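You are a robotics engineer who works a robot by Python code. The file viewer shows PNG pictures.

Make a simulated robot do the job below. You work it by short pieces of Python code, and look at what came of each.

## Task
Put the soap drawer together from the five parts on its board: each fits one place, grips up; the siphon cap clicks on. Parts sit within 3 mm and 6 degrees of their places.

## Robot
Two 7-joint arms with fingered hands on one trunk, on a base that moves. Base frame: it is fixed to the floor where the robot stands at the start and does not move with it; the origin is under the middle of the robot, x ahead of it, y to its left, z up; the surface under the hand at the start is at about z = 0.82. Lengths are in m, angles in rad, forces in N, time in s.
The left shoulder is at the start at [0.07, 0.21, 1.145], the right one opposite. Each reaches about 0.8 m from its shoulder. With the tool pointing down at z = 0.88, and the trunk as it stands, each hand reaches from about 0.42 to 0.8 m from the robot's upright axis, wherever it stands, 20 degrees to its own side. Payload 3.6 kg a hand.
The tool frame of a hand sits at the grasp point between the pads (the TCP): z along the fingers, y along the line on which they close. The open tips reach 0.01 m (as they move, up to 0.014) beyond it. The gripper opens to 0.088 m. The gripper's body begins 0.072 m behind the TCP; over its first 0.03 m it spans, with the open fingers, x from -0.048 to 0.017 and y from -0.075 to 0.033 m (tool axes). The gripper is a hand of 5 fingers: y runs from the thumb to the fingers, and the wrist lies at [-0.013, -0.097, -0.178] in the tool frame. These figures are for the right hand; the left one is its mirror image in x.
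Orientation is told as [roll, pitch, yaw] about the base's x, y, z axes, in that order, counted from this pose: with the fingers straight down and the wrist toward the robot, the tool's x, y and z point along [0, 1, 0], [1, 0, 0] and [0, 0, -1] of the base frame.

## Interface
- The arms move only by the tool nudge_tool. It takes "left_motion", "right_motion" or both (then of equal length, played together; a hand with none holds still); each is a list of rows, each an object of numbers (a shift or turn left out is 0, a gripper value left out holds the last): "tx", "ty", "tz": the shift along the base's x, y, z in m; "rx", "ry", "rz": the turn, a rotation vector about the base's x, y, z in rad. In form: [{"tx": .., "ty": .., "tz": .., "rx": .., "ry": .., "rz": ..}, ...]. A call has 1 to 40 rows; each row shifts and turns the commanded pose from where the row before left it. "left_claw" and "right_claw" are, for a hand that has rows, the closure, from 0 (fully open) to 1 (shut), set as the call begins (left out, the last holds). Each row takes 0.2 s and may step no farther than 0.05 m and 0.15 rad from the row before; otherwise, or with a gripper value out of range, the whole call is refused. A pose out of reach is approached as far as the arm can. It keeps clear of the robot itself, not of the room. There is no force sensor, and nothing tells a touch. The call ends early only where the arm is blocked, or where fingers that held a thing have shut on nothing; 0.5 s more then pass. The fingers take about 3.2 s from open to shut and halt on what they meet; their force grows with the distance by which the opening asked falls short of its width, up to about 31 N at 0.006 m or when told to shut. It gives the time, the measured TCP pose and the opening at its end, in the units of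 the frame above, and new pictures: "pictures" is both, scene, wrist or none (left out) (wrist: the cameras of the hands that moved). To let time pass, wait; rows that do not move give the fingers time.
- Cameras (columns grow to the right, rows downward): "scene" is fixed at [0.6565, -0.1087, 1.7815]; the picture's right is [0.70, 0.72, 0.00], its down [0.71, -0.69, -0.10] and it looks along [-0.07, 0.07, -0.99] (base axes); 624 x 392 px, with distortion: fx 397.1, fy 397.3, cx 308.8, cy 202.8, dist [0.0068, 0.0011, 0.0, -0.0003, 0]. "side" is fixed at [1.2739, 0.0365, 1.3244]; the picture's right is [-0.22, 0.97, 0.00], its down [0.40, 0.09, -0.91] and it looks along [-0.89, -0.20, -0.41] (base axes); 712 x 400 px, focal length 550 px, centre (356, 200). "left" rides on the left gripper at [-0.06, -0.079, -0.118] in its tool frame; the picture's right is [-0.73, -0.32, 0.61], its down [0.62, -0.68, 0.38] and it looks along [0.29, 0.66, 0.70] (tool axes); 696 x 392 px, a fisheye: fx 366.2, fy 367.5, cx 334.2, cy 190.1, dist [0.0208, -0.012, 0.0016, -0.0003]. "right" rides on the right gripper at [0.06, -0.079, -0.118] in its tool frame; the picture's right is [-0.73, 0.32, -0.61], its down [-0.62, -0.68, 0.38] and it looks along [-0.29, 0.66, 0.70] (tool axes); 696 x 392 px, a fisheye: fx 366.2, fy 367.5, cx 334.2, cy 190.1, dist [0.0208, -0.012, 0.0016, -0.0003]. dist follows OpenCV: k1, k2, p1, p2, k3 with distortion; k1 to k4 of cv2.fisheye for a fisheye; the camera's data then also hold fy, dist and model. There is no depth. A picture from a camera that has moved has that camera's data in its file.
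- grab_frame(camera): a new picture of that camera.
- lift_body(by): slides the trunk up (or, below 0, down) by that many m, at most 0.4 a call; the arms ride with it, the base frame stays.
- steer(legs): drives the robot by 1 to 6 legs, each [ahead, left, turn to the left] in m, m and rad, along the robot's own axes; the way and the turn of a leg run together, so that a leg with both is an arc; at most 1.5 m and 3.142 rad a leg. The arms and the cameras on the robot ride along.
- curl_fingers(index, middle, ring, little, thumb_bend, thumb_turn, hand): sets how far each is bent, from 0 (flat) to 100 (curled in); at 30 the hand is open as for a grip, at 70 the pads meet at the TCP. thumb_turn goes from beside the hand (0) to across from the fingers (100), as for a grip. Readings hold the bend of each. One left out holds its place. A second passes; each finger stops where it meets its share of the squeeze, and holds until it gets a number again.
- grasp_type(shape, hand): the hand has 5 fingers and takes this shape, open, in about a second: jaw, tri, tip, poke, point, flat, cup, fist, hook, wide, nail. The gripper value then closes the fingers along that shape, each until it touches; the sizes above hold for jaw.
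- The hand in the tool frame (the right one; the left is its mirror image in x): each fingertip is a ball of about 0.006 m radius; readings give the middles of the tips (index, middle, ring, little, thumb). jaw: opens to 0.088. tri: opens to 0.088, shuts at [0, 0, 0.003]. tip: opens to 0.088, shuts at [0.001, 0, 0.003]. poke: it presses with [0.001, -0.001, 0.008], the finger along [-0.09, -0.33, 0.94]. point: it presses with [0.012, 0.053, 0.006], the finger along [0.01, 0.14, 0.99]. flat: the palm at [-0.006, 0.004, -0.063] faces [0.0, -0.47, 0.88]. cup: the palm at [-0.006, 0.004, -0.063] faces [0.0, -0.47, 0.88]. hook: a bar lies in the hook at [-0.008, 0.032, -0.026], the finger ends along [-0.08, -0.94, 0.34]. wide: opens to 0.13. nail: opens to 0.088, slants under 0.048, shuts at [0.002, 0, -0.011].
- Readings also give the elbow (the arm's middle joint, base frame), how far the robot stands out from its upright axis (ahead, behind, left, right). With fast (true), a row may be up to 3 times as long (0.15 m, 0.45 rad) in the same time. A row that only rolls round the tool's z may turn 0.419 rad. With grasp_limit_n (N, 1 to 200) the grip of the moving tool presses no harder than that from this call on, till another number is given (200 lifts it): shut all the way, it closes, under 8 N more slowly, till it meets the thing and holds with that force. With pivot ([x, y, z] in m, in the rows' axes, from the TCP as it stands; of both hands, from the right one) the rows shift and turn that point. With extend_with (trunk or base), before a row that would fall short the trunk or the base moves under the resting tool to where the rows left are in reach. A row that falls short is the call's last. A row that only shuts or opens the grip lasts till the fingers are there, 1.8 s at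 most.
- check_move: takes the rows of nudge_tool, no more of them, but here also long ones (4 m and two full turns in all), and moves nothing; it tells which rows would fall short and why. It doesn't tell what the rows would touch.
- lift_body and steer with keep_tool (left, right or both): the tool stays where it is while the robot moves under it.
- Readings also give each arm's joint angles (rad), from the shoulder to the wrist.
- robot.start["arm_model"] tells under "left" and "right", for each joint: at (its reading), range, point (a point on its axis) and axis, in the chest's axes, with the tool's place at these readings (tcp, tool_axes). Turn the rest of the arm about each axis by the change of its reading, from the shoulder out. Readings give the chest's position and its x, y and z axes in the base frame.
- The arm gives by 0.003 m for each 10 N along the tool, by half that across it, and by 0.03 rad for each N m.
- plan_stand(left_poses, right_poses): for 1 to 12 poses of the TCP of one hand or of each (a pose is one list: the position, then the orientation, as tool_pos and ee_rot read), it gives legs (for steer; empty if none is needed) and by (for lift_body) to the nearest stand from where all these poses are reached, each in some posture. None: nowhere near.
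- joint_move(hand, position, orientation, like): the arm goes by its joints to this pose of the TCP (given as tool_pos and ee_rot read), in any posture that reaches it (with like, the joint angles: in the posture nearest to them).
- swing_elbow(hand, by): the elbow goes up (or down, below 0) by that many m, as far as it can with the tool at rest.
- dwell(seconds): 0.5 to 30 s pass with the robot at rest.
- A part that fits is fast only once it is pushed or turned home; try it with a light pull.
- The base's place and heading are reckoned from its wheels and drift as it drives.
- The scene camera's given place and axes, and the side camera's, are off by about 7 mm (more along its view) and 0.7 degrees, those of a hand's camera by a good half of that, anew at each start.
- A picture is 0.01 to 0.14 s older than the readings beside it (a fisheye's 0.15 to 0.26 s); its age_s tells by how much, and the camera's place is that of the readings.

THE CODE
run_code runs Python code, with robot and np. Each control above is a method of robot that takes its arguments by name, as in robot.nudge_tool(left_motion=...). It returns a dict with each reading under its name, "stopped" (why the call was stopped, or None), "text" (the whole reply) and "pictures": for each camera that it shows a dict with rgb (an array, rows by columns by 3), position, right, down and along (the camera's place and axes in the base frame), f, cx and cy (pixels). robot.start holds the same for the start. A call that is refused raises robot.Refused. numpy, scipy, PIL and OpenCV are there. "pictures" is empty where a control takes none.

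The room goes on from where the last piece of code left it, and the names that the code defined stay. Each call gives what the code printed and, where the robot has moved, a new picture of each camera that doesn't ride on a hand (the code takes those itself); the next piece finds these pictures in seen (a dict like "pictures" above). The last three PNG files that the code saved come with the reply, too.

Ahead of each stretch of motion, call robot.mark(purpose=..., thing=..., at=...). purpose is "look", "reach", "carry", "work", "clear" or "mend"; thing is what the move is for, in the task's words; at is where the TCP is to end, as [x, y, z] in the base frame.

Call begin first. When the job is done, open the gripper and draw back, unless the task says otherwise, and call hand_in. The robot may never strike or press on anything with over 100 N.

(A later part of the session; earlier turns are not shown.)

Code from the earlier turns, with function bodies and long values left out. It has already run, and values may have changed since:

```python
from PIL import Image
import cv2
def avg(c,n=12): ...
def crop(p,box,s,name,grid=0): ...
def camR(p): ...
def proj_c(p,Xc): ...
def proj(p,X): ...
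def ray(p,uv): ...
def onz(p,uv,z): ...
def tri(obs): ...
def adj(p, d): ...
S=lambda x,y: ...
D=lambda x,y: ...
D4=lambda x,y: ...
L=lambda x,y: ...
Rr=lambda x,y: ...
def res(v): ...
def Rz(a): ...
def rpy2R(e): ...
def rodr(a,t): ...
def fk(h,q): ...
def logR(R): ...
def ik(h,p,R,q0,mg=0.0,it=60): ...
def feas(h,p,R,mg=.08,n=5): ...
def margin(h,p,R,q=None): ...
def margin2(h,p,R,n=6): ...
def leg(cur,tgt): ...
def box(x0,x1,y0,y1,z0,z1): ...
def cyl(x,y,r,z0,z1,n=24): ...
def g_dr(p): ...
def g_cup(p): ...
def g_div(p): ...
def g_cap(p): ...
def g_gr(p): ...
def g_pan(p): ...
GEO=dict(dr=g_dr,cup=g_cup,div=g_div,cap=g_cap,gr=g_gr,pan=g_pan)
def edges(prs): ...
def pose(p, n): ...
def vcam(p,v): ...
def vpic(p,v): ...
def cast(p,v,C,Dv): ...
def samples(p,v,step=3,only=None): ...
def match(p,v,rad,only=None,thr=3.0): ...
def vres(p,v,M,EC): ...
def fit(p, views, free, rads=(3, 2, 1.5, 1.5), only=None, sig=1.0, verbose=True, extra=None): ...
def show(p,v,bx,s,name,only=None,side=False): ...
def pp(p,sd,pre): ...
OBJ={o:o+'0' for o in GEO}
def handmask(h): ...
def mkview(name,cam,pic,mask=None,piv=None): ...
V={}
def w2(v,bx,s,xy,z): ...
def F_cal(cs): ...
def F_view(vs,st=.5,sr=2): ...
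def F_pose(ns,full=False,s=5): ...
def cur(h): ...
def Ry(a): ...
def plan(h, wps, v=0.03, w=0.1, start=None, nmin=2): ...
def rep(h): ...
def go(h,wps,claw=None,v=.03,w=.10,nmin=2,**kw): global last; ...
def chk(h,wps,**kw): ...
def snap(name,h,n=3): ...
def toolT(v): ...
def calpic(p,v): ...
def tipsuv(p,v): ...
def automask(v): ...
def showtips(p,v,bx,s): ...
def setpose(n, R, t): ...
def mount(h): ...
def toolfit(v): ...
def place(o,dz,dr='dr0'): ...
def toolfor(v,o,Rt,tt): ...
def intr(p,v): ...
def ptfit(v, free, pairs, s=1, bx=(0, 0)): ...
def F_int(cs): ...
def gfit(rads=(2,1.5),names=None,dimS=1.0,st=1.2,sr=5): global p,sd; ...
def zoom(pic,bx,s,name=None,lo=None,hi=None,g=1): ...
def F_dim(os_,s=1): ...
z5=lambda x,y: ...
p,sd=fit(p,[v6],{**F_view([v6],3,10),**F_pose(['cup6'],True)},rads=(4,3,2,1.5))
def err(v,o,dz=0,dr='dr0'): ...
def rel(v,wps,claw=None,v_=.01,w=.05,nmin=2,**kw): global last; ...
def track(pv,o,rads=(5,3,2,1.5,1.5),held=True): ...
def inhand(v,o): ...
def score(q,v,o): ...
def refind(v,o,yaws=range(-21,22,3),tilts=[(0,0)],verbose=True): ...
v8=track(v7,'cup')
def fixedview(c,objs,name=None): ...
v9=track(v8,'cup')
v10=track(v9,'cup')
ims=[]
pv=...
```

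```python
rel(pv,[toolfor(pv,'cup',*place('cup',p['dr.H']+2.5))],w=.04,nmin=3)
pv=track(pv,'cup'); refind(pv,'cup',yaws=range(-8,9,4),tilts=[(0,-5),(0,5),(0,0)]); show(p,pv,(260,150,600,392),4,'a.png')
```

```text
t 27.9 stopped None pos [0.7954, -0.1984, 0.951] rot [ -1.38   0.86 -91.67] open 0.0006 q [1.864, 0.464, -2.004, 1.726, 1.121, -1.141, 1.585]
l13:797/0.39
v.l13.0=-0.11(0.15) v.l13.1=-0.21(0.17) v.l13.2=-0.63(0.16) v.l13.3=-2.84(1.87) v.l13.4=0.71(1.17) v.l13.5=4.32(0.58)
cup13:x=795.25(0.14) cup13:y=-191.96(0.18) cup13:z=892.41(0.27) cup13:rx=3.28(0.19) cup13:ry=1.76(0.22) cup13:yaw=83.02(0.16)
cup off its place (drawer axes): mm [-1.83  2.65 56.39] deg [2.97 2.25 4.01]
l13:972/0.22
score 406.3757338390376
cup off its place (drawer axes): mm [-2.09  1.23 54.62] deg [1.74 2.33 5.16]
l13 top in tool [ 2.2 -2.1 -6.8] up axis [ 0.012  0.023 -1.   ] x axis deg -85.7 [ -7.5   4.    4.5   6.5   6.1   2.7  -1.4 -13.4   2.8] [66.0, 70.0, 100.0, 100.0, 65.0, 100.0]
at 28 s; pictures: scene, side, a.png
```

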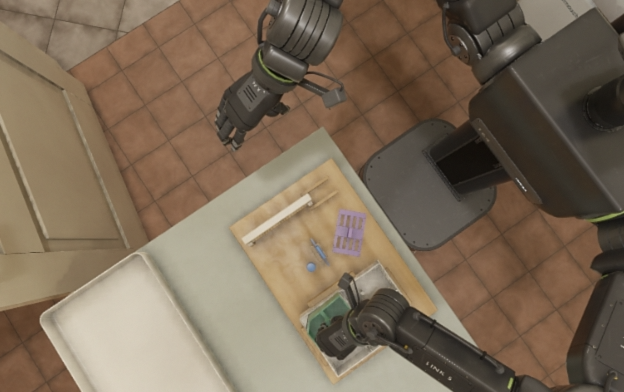

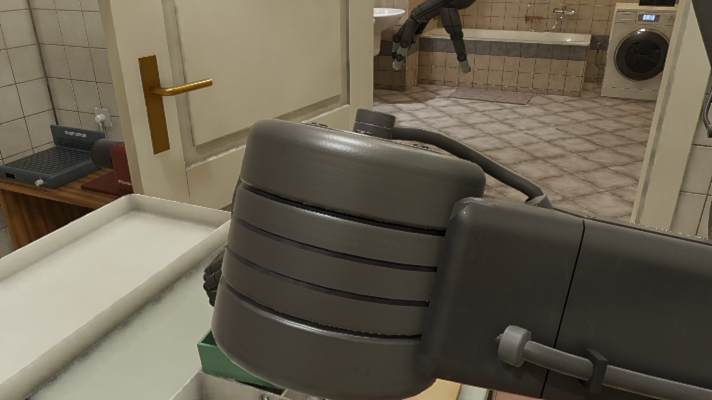

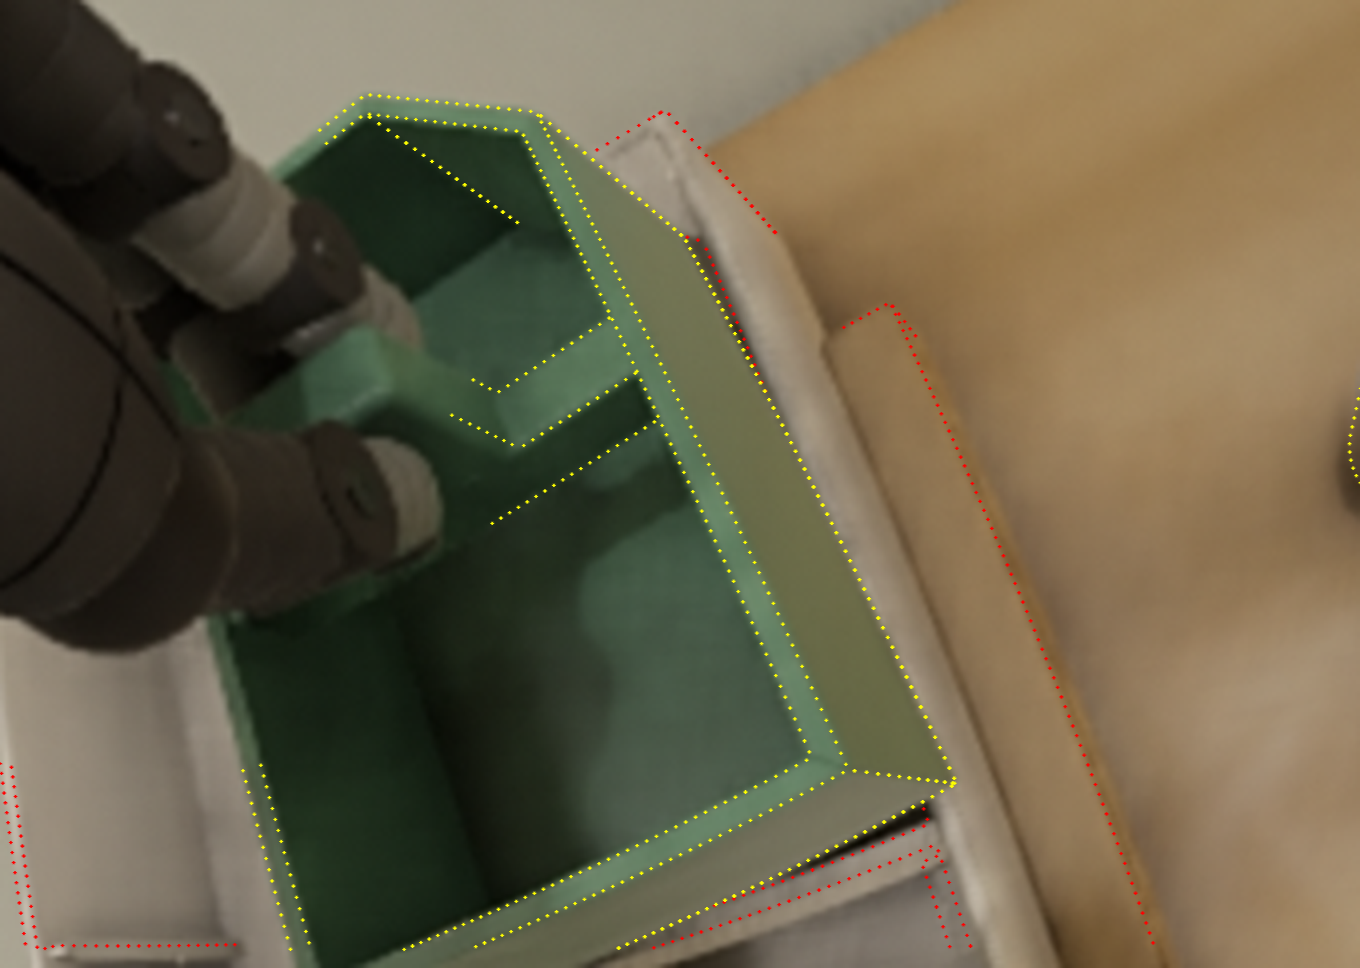

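```python
def placed(o,u,v,h,ru=0,rv=0,yaw=0,dr='dr0'):
    R,t=place(o,h,dr); Rd,_=pose(p,dr); return cv2.Rodrigues(Rd@np.radians([ru,rv,yaw*1.]))[0]@R,t+Rd@[u,v,0]
def corners(v,o):
    R,t=pose(p,v['objs'][o]); Rd,td=pose(p,v['objs']['dr']); prs=GEO[o](p); P_=prs[5][0] if o=='cup' else prs[0][0]
    print(((np.c_[P_,np.zeros(len(P_))]@R.T+t-td)@Rd).round(1).tolist())
print('cell u',p['dr.t'],p['dr.m']-p['dr.t']/2,'v',p['dr.t'],p['dr.c']-p['dr.t']/2)
rel(pv,[toolfor(pv,'cup',*placed('cup',-3.5,2,58,2.5,6)),toolfor(pv,'cup',*placed('cup',-3.5,2,55,2.5,6))],v_=.003,w=.04)
pv=track(pv,'cup'); refind(pv,'cup',yaws=range(-8,9,4),tilts=[(0,-5),(0,5),(0,0)]); corners(pv,'cup'); show(p,pv,(260,150,600,392),4,'a.png')
```

```text
cell u 2.672850718458013 69.99596718796957 v 2.672850718458013 108.26385324640378
t 29.1 stopped None pos [0.7973, -0.1987, 0.9496] rot [ -5.16   1.66 -96.77] open 0.002 q [1.864, 0.524, -2.002, 1.744, 1.141, -1.028, 1.499]
l14:786/0.53
v.l14.0=0.30(0.17) v.l14.1=-0.15(0.24) v.l14.2=1.63(0.16) v.l14.3=10.26(2.04) v.l14.4=0.71(1.09) v.l14.5=-0.89(0.80)
cup14:x=794.33(0.14) cup14:y=-191.63(0.20) cup14:z=894.18(0.29) cup14:rx=5.63(0.22) cup14:ry=4.12(0.23) cup14:yaw=79.24(0.13)
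cup off its place (drawer axes): mm [-2.8   2.81 58.15] deg [4.75 5.1  0.23]
l14:1001/0.27
score 375.1786961431973
cup off its place (drawer axes): mm [-0.02  1.62 56.57] deg [ 3.96  4.1  -3.3 ]
l14 top in tool [ 2.1 -2.2 -7.2] up axis [-0.028  0.032 -0.999] x axis deg -82.6 [ -7.8   3.    4.1   8.5   6.4   3.7  -0.3 -13.    3. ] [67.0, 70.0, 100.0, 100.0, 64.0, 100.0]
[[65.7, 3.6, 50.7], [71.9, 107.0, 57.6], [6.9, 110.6, 62.4], [1.8, 26.7, 56.8], [20.2, 6.1, 54.1]]
at 29 s; pictures: scene, side, a.png
```

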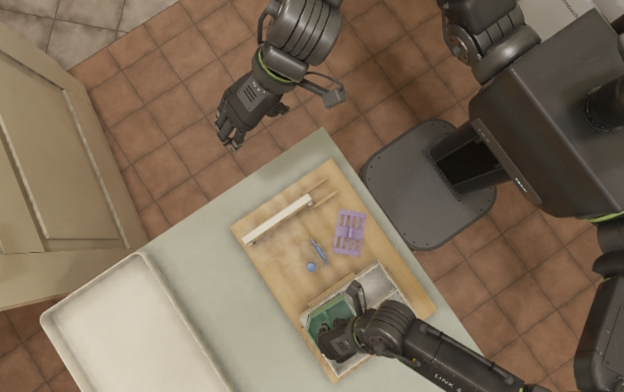

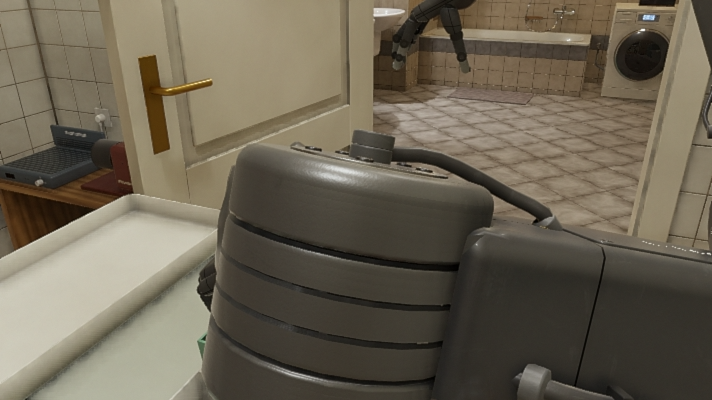

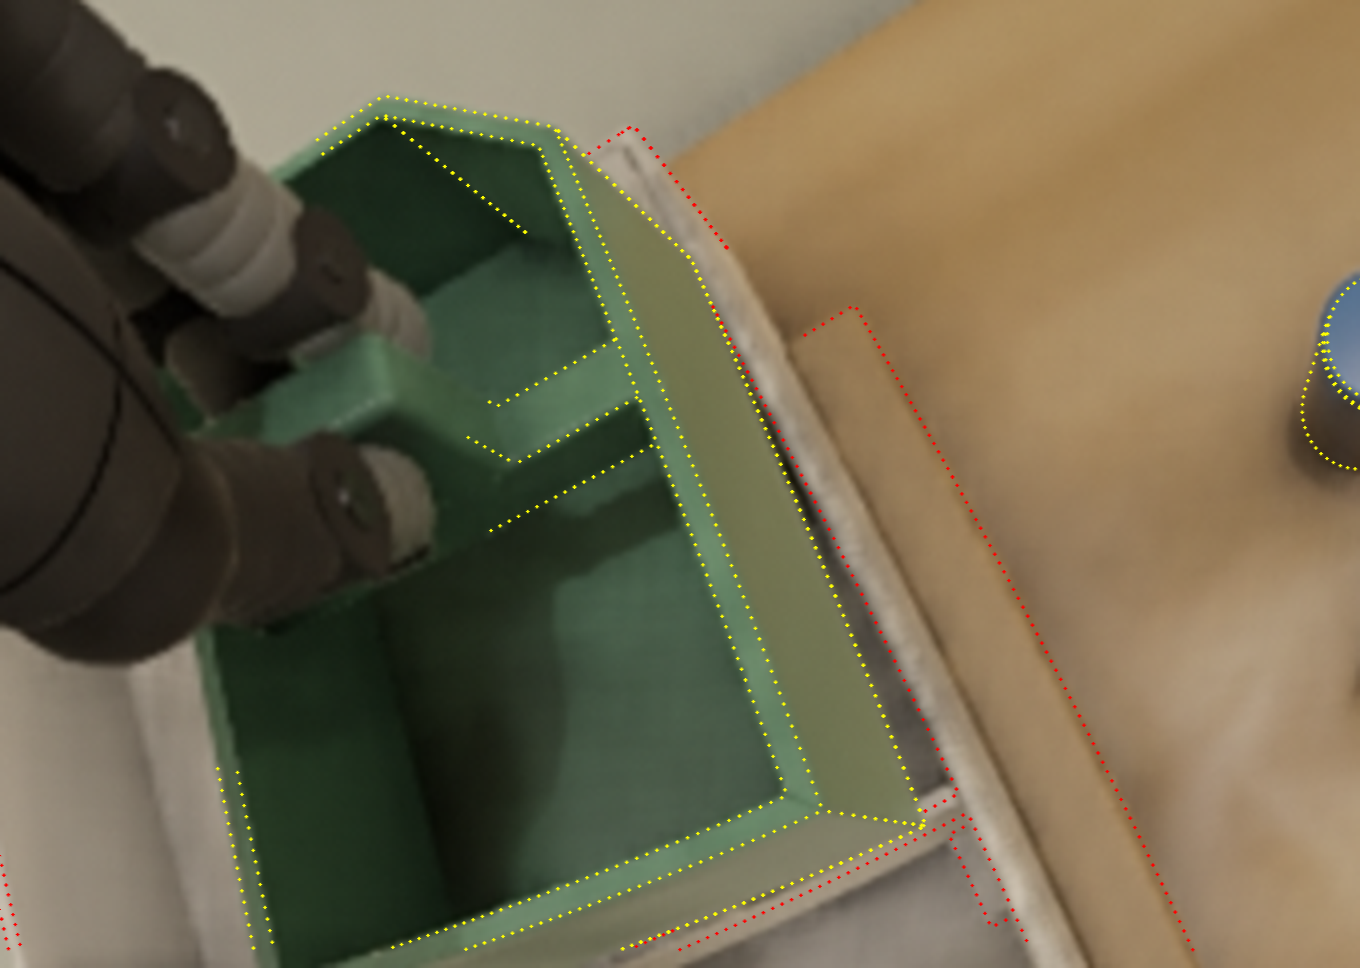

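```python
rel(pv,[toolfor(pv,'cup',*placed('cup',*w_)) for w_ in [(-2,.2,55,2,6,-.5),(-2,-.2,53.2,.3,6,-.5),(1.3,-.2,51.5,0,5,-.5)]],v_=.003,w=.04)
pv=track(pv,'cup'); refind(pv,'cup',yaws=range(-8,9,4),tilts=[(0,-5),(0,5),(0,0),(3,0),(-3,0)]); corners(pv,'cup'); show(p,pv,(260,150,600,392),4,'a.png')
```

```text
t 30.3 stopped None pos [0.7986, -0.1971, 0.9466] rot [ -6.3   -1.83 -93.74] open 0.0025 q [1.854, 0.543, -2.011, 1.806, 1.019, -1.054, 1.644]
l15:805/0.35
v.l15.0=-1.32(0.12) v.l15.1=0.99(0.16) v.l15.2=-1.14(0.14) v.l15.3=8.03(1.67) v.l15.4=9.34(0.89) v.l15.5=3.20(0.69)
cup15:x=795.57(0.13) cup15:y=-192.02(0.32) cup15:z=885.64(0.53) cup15:rx=2.64(0.29) cup15:ry=6.44(0.17) cup15:yaw=77.68(0.13)
cup off its place (drawer axes): mm [-1.5   2.66 49.61] deg [ 1.29  6.84 -1.33]
l15:1008/0.23
score 390.2681400450005
cup off its place (drawer axes): mm [ 1.39  6.09 52.01] deg [ 4.36  2.99 -0.73]
l15 top in tool [ 1.6 -1.4 -7.8] up axis [-0.078  0.108 -0.991] x axis deg -82.4 [ -7.8   3.    4.1   7.6   5.9   2.5  -0.3 -13.    3. ] [67.0, 70.0, 100.0, 100.0, 64.0, 100.0]
[[69.6, 9.5, 46.4], [71.1, 112.9, 54.2], [5.9, 113.6, 57.7], [4.6, 29.7, 51.3], [23.9, 10.0, 48.8]]
at 30 s; pictures: scene, side, a.png
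```

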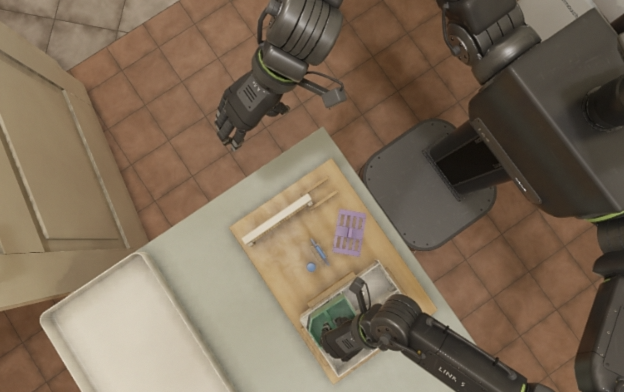

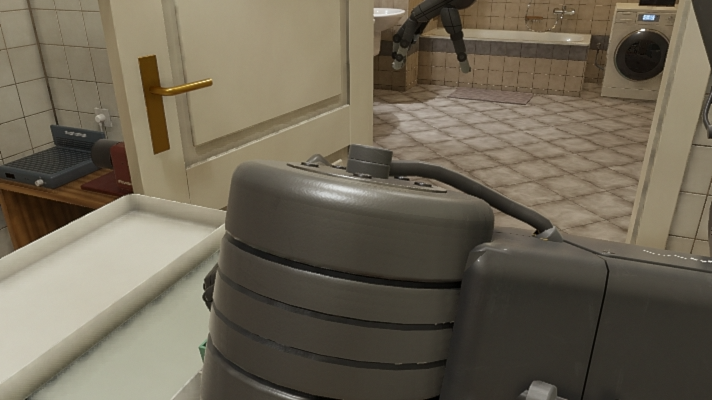

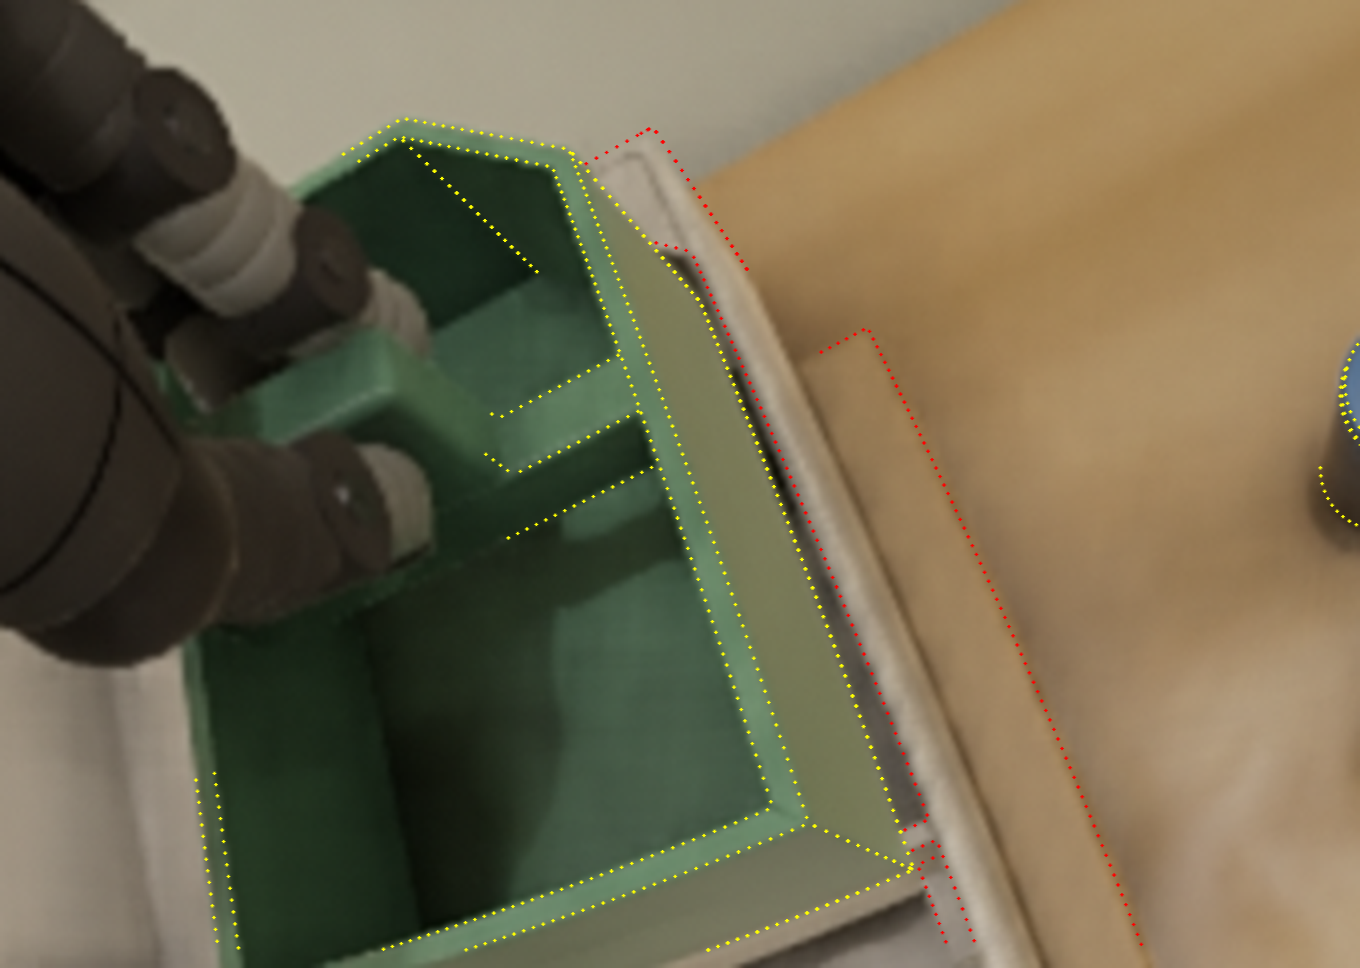

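```python
Rd,_=pose(p,'dr0')
Rh,th=toolfit(pv)
rel(pv,[(th+Rd@[-.0015,-.0058,0],None)],v_=.002)
pv=track(pv,'cup'); refind(pv,'cup',yaws=range(-4,5,4),tilts=[(0,-5),(0,5),(0,0),(4,0),(-4,0)]); corners(pv,'cup'); show(p,pv,(260,150,600,392),4,'a.png')
```

```text
t 31.9 stopped None pos [0.7979, -0.2013, 0.9453] rot [ -6.3   -1.95 -93.74] open 0.0028 q [1.845, 0.534, -2.009, 1.784, 1.018, -1.045, 1.634]
l16:943/0.22
v.l16.0=0.21(0.11) v.l16.1=0.59(0.16) v.l16.2=-0.51(0.14) v.l16.3=3.75(1.82) v.l16.4=2.12(0.91) v.l16.5=3.84(0.66)
cup16:x=798.52(0.09) cup16:y=-192.82(0.17) cup16:z=886.45(0.22) cup16:rx=6.32(0.16) cup16:ry=2.20(0.11) cup16:yaw=79.32(0.08)
cup off its place (drawer axes): mm [ 1.55  2.44 50.43] deg [5.8  3.35 0.31]
l16:939/0.21
score 374.3041857021145
cup off its place (drawer axes): mm [ 1.52  2.44 50.46] deg [5.78 3.3  0.31]
l16 top in tool [ 1.7 -1.1 -7.6] up axis [-0.065  0.137 -0.988] x axis deg -83.6 [ -8.3   4.    4.7   7.6   5.9   2.5  -0.3 -13.    3. ] [67.0, 70.0, 100.0, 100.0, 64.0, 100.0]
[[70.6, 6.5, 43.4], [70.3, 109.8, 53.8], [5.1, 109.3, 57.6], [5.3, 25.5, 49.1], [25.0, 6.2, 46.0]]
at 32 s; pictures: scene, side, a.png
```

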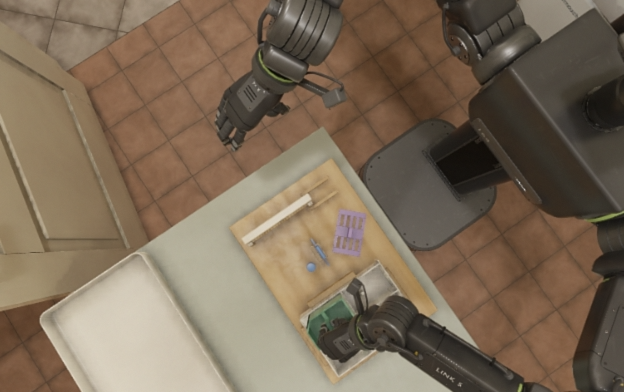

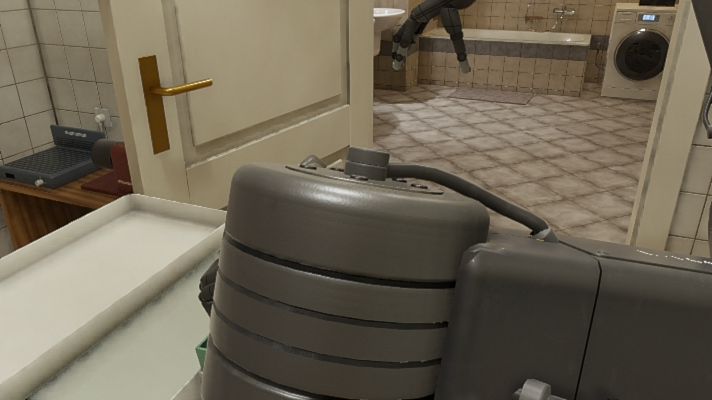

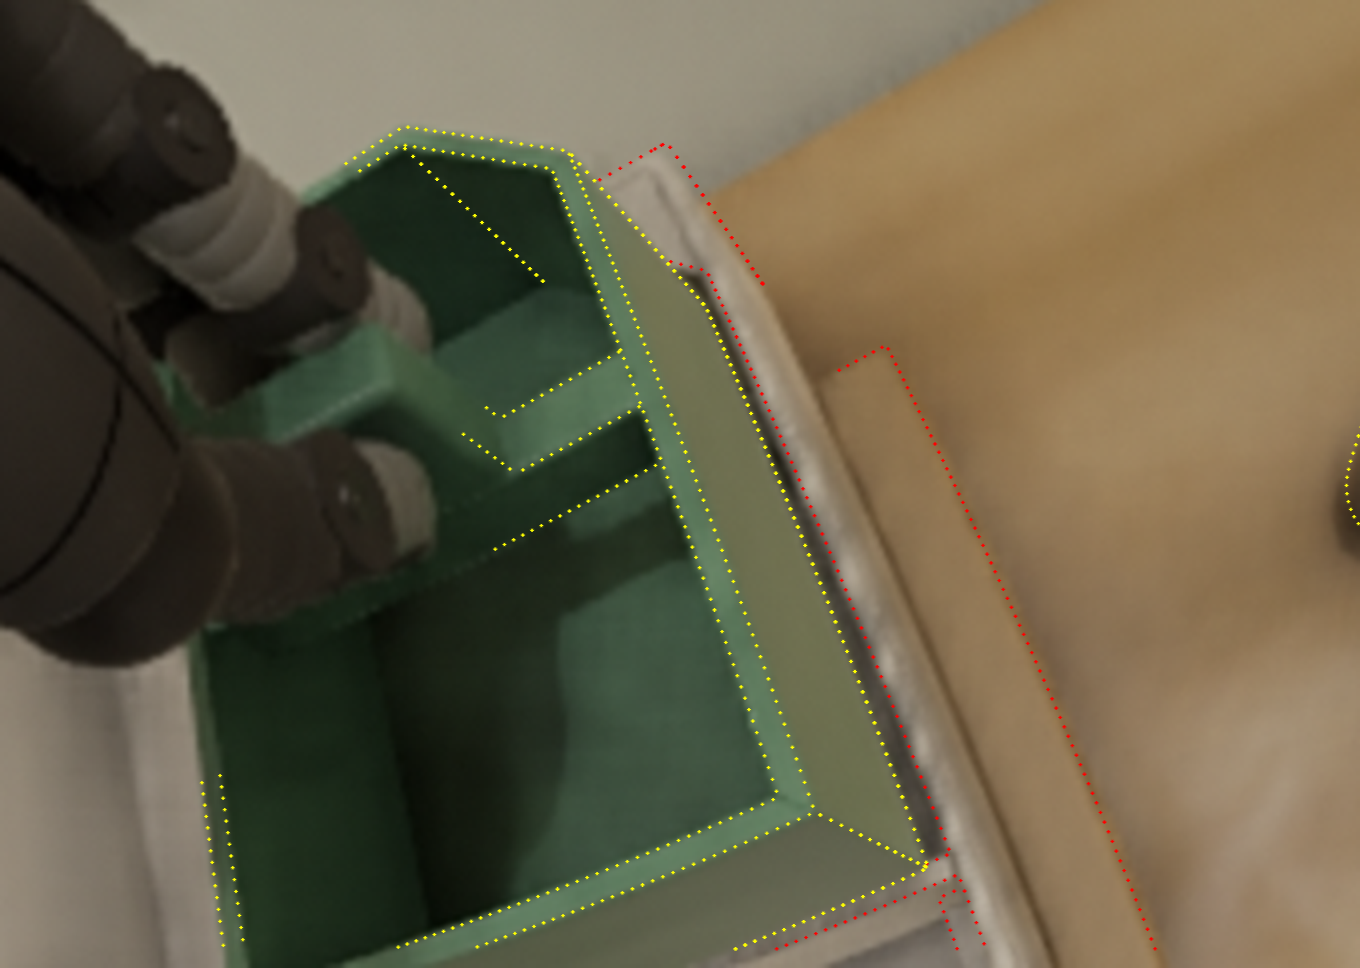

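```python
rel(pv,[toolfor(pv,'cup',*placed('cup',*w_)) for w_ in [(.7,-1.5,51.5,4,2.5,0),(0,-1.8,50.5,1,.8,0),(0,-1.,44,0,0,0)]],v_=.003,w=.03)
pv=track(pv,'cup'); refind(pv,'cup',yaws=range(-4,5,4),tilts=[(0,-5),(0,5),(0,0),(4,0),(-4,0)]); corners(pv,'cup'); show(p,pv,(260,150,600,392),4,'a.png')
```

```text
t 33.6 stopped None pos [0.7932, -0.1973, 0.9393] rot [ -3.61  -8.14 -94.31] open 0.0027 q [1.843, 0.496, -2.049, 1.84, 0.852, -1.103, 1.761]
l17:855/0.31
v.l17.0=0.19(0.12) v.l17.1=1.32(0.14) v.l17.2=0.29(0.14) v.l17.3=2.72(1.93) v.l17.4=7.12(1.07) v.l17.5=4.45(0.66)
cup17:x=796.77(0.16) cup17:y=-196.12(0.19) cup17:z=880.70(0.21) cup17:rx=-0.16(0.17) cup17:ry=-1.71(0.19) cup17:yaw=79.75(0.10)
cup off its place (drawer axes): mm [ 0.46 -1.14 44.68] deg [ 0.15 -1.71  0.74]
l17:861/0.28
score 290.23715071160956
cup off its place (drawer axes): mm [ 0.46 -1.11 44.75] deg [ 0.09 -1.57  0.73]
l17 top in tool [ 1.5 -1.  -7.8] up axis [-0.099  0.139 -0.985] x axis deg -84.3 [ -8.3   4.    4.7   7.6   5.9   2.5  -0.3 -13.    3. ] [67.0, 70.0, 100.0, 100.0, 64.0, 100.0]
[[70.1, 2.9, 45.6], [68.8, 106.7, 45.7], [3.5, 105.8, 43.9], [4.6, 21.7, 43.8], [24.4, 2.3, 44.3]]
at 34 s; pictures: scene, side, a.png
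```

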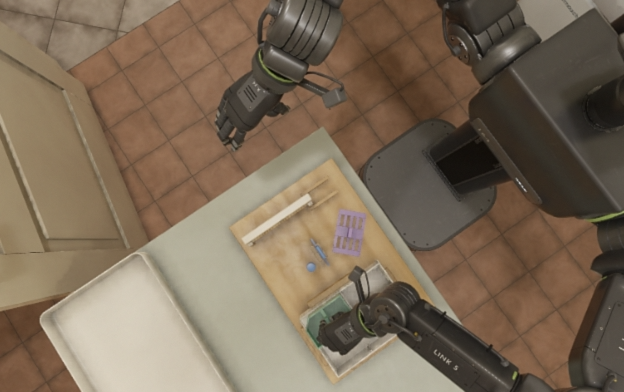

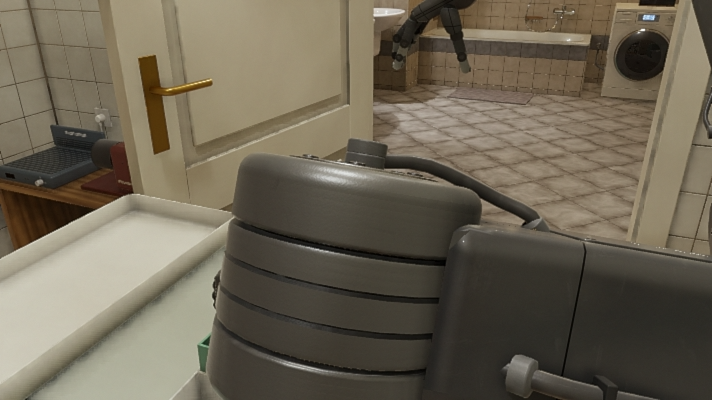

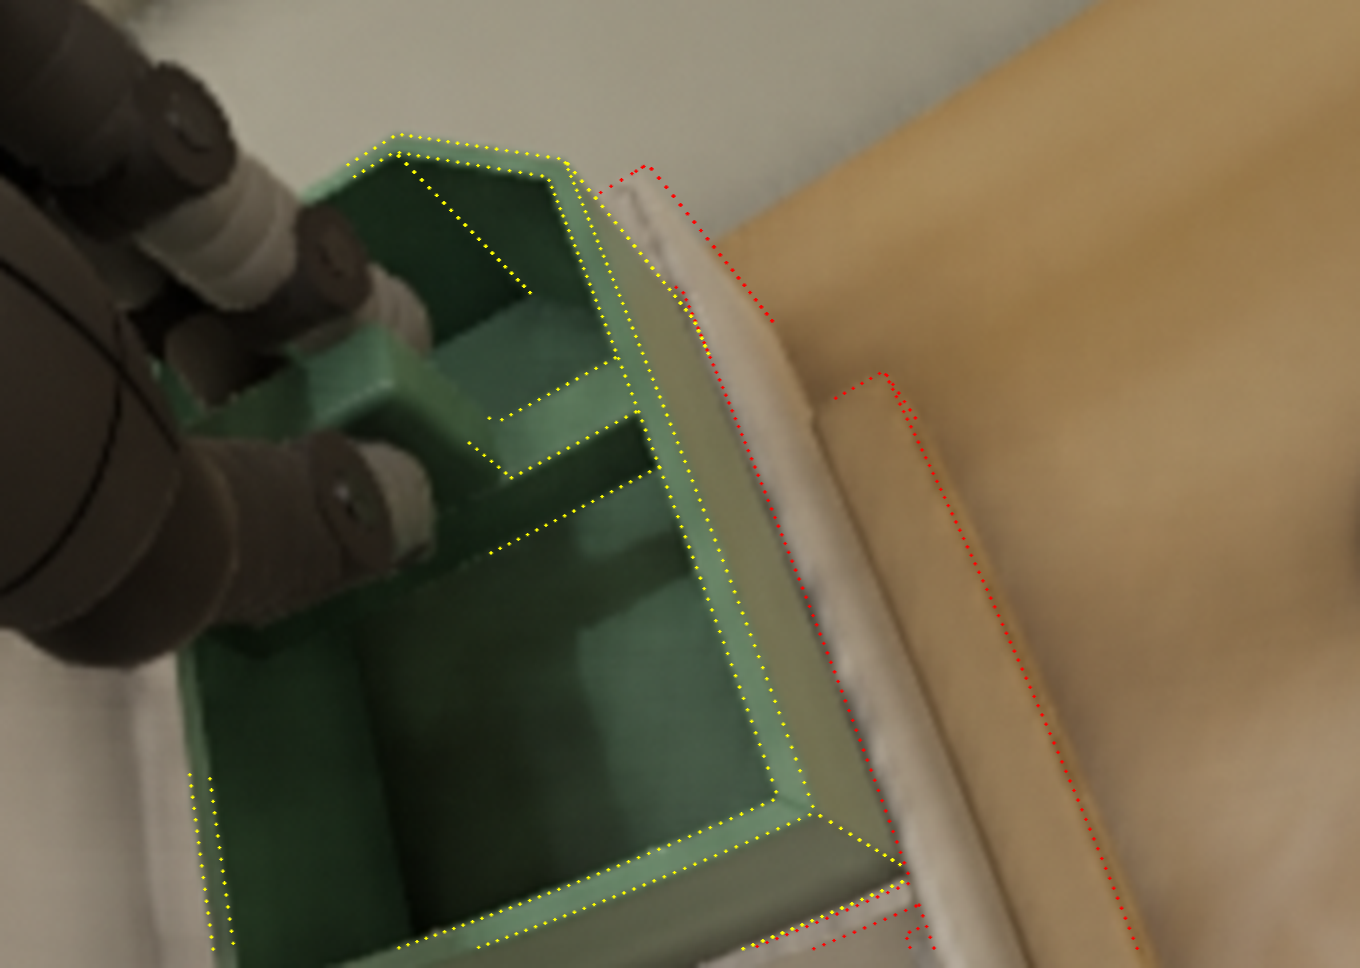

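```python
rel(pv,[toolfor(pv,'cup',*placed('cup',*w_)) for w_ in [(0,0,36,0,0,0),(0,0,2.5,0,0,0)]],v_=.007,w=.03)
pv=track(pv,'cup'); refind(pv,'cup',yaws=[0],tilts=[(0,-3),(0,3),(0,0),(3,0),(-3,0)]); corners(pv,'cup'); show(p,pv,(260,100,696,392),3.5,'a.png')
```

```text
t 35.5 stopped None pos [0.7942, -0.1982, 0.8984] rot [ -5.27  -8.31 -94.65] open 0.0027 q [1.742, 0.506, -2.061, 1.824, 0.726, -1.063, 1.82]
l18:801/0.36
v.l18.0=-0.42(0.06) v.l18.1=1.43(0.06) v.l18.2=0.25(0.09) v.l18.3=-2.04(1.54) v.l18.4=3.06(0.97) v.l18.5=6.35(0.51)
cup18:x=796.41(0.30) cup18:y=-195.55(0.71) cup18:z=840.16(0.63) cup18:rx=0.05(0.49) cup18:ry=-0.09(0.39) cup18:yaw=79.90(0.17)
cup off its place (drawer axes): mm [-0.   -0.65  4.14] deg [ 0.07 -0.08  0.89]
l18:760/0.40
score 99.28861040070512
cup off its place (drawer axes): mm [-0.59  0.48  5.37] deg [ 0.8  -2.34  1.8 ]
l18 top in tool [-1.8 -1.3 -9.2] up axis [-0.134  0.157 -0.978] x axis deg -85.9 [ -8.3   4.    4.7   7.6   5.9   2.5  -0.8 -13.1   2.4] [66.0, 70.0, 100.0, 100.0, 64.0, 100.0]
[[70.0, 5.1, 6.0], [66.7, 108.8, 7.4], [1.5, 106.8, 4.7], [4.1, 22.7, 3.6], [24.4, 3.7, 4.1]]
at 36 s; pictures: scene, side, a.png
```

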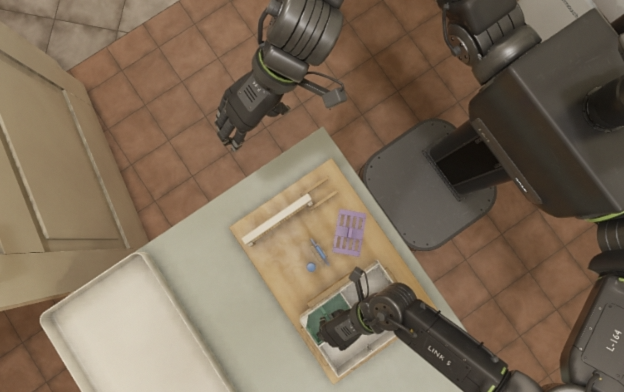

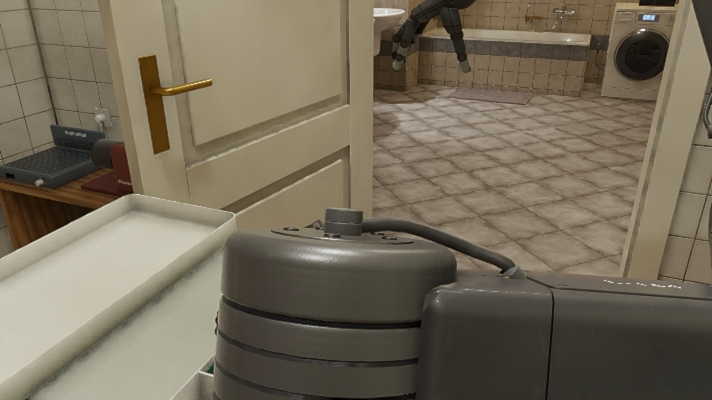

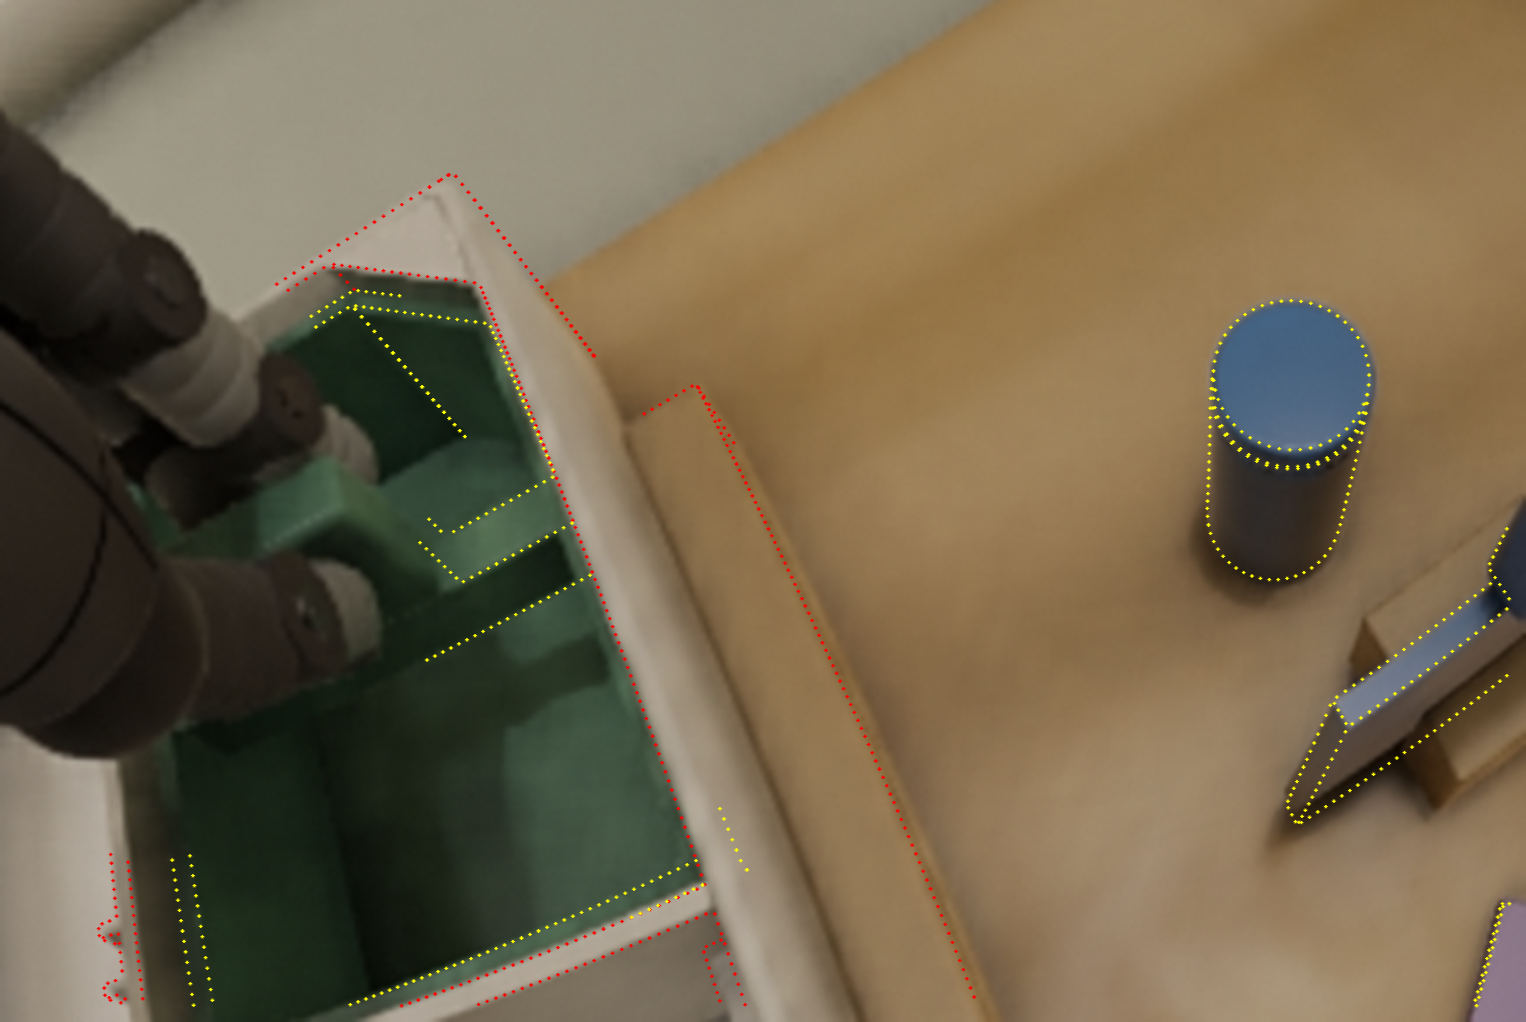

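```python
setpose('cupF',*place('cup',3.5)); V['l18']['objs']['cup']='cupF'; OBJ['cup']='cupF'
GOOD=['scene0','side0','left0','right0','left1','right1','left2','right2','l3','l4','l5','l6','l8','l12','l16','l18']
gfit(names=GOOD); pp(p,sd,['zb','cal.l','dr0','cupF','div','cap'])
robot.mark(purpose='clear',thing='green cup insert',at=[.794,-.198,.94])
last=robot.nudge_tool(left_motion=[{'tz':-.001},{},{}],left_claw=.62); rep('left')
tp=np.array([p['div0:x'],p['div0:y'],p['div0:z']+p['div.th']])/1000
robot.mark(purpose='reach',thing='blue divider',at=[float(tp[0]),float(tp[1]),float(tp[2]-.011)])
c0,_=cur('left')
go('left',[(c0+[0,0,.035],None),((c0+tp)/2+[0,0,.05],Ry(-99)),(tp+[0,0,.022],Ry(-101))],v=.025)
v=snap('l19','left'); automask(v)
q,s_=fit(p,[v],F_view([v],1.5,5),rads=(8,5,3,2,1.5)); p.update(q); pp(p,s_,['v.l19'])
show(p,v,(0,0,696,392),2.4,'a.png'); Image.fromarray(showtips(p,v,(260,130,420,392),4)).save('b.png')
```

```text
scene0:713/0.24 side0:1078/0.15 left0:1310/0.23 right0:1196/0.29 left1:1406/0.26 right1:967/0.24 left2:1124/0.20 right2:843/0.22 l3:1446/0.20 l4:1336/0.20 l5:1310/0.20 l6:1017/0.20 l8:922/0.22 l12:979/0.17 l16:964/0.19 l18:816/0.31
zb=835.92(1.21)
cal.left.0=-0.84(0.86) cal.left.1=2.91(0.71) cal.left.2=-1.55(0.96) cal.left.3=-3.14(2.65) cal.left.4=0.79(2.64) cal.left.5=-5.67(2.44) cal.left.f=-3.72(1.39) cal.left.a=0.12(0.65) cal.left.cx=-1.47(0.94) cal.left.cy=0.71(0.76) cal.left.k=3.63(0.63)
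dr0:x=750.67(0.60) dr0:y=-243.08(0.55) dr0:yaw=-10.89(0.19)
cupF:x=796.55(0.63) cupF:y=-196.30(0.91) cupF:z=839.90(1.34) cupF:rx=-0.02(0.52) cupF:ry=0.05(0.40) cupF:yaw=79.75(0.25)
div.L=72.90(0.25) div.t=3.08(0.06) div.H=43.63(0.39) div.tw=30.73(0.18) div.tt=6.28(0.08) div.th=69.37(0.42) div0:x=680.17(0.53) div0:y=-105.24(0.52) div0:yaw=-11.12(0.20) div0:z=835.66(1.26)
cap.r=9.83(0.06) cap.r2=9.58(0.04) cap.H=35.81(0.20) cap0:x=690.10(0.51) cap0:y=-144.16(0.51) cap0:yaw=0.00(0.00)
t 36.8 stopped None pos [0.7942, -0.1987, 0.8969] rot [ -5.27  -8.31 -94.65] open 0.0311 q [1.737, 0.506, -2.063, 1.826, 0.717, -1.063, 1.826]
t 39.0 stopped None pos [0.6815, -0.1054, 0.9258] rot [   0.17    0.29 -100.78] open 0.0337 q [1.817, 0.157, -1.962, 1.768, 1.07, -1.236, 1.766]
l19:1105/0.30
v.l19.0=-0.95(0.09) v.l19.1=1.19(0.08) v.l19.2=1.10(0.09) v.l19.3=0.27(1.14) v.l19.4=-2.66(0.85) v.l19.5=4.04(0.36)
at 39 s; pictures: scene, side, a.png, b.png
```

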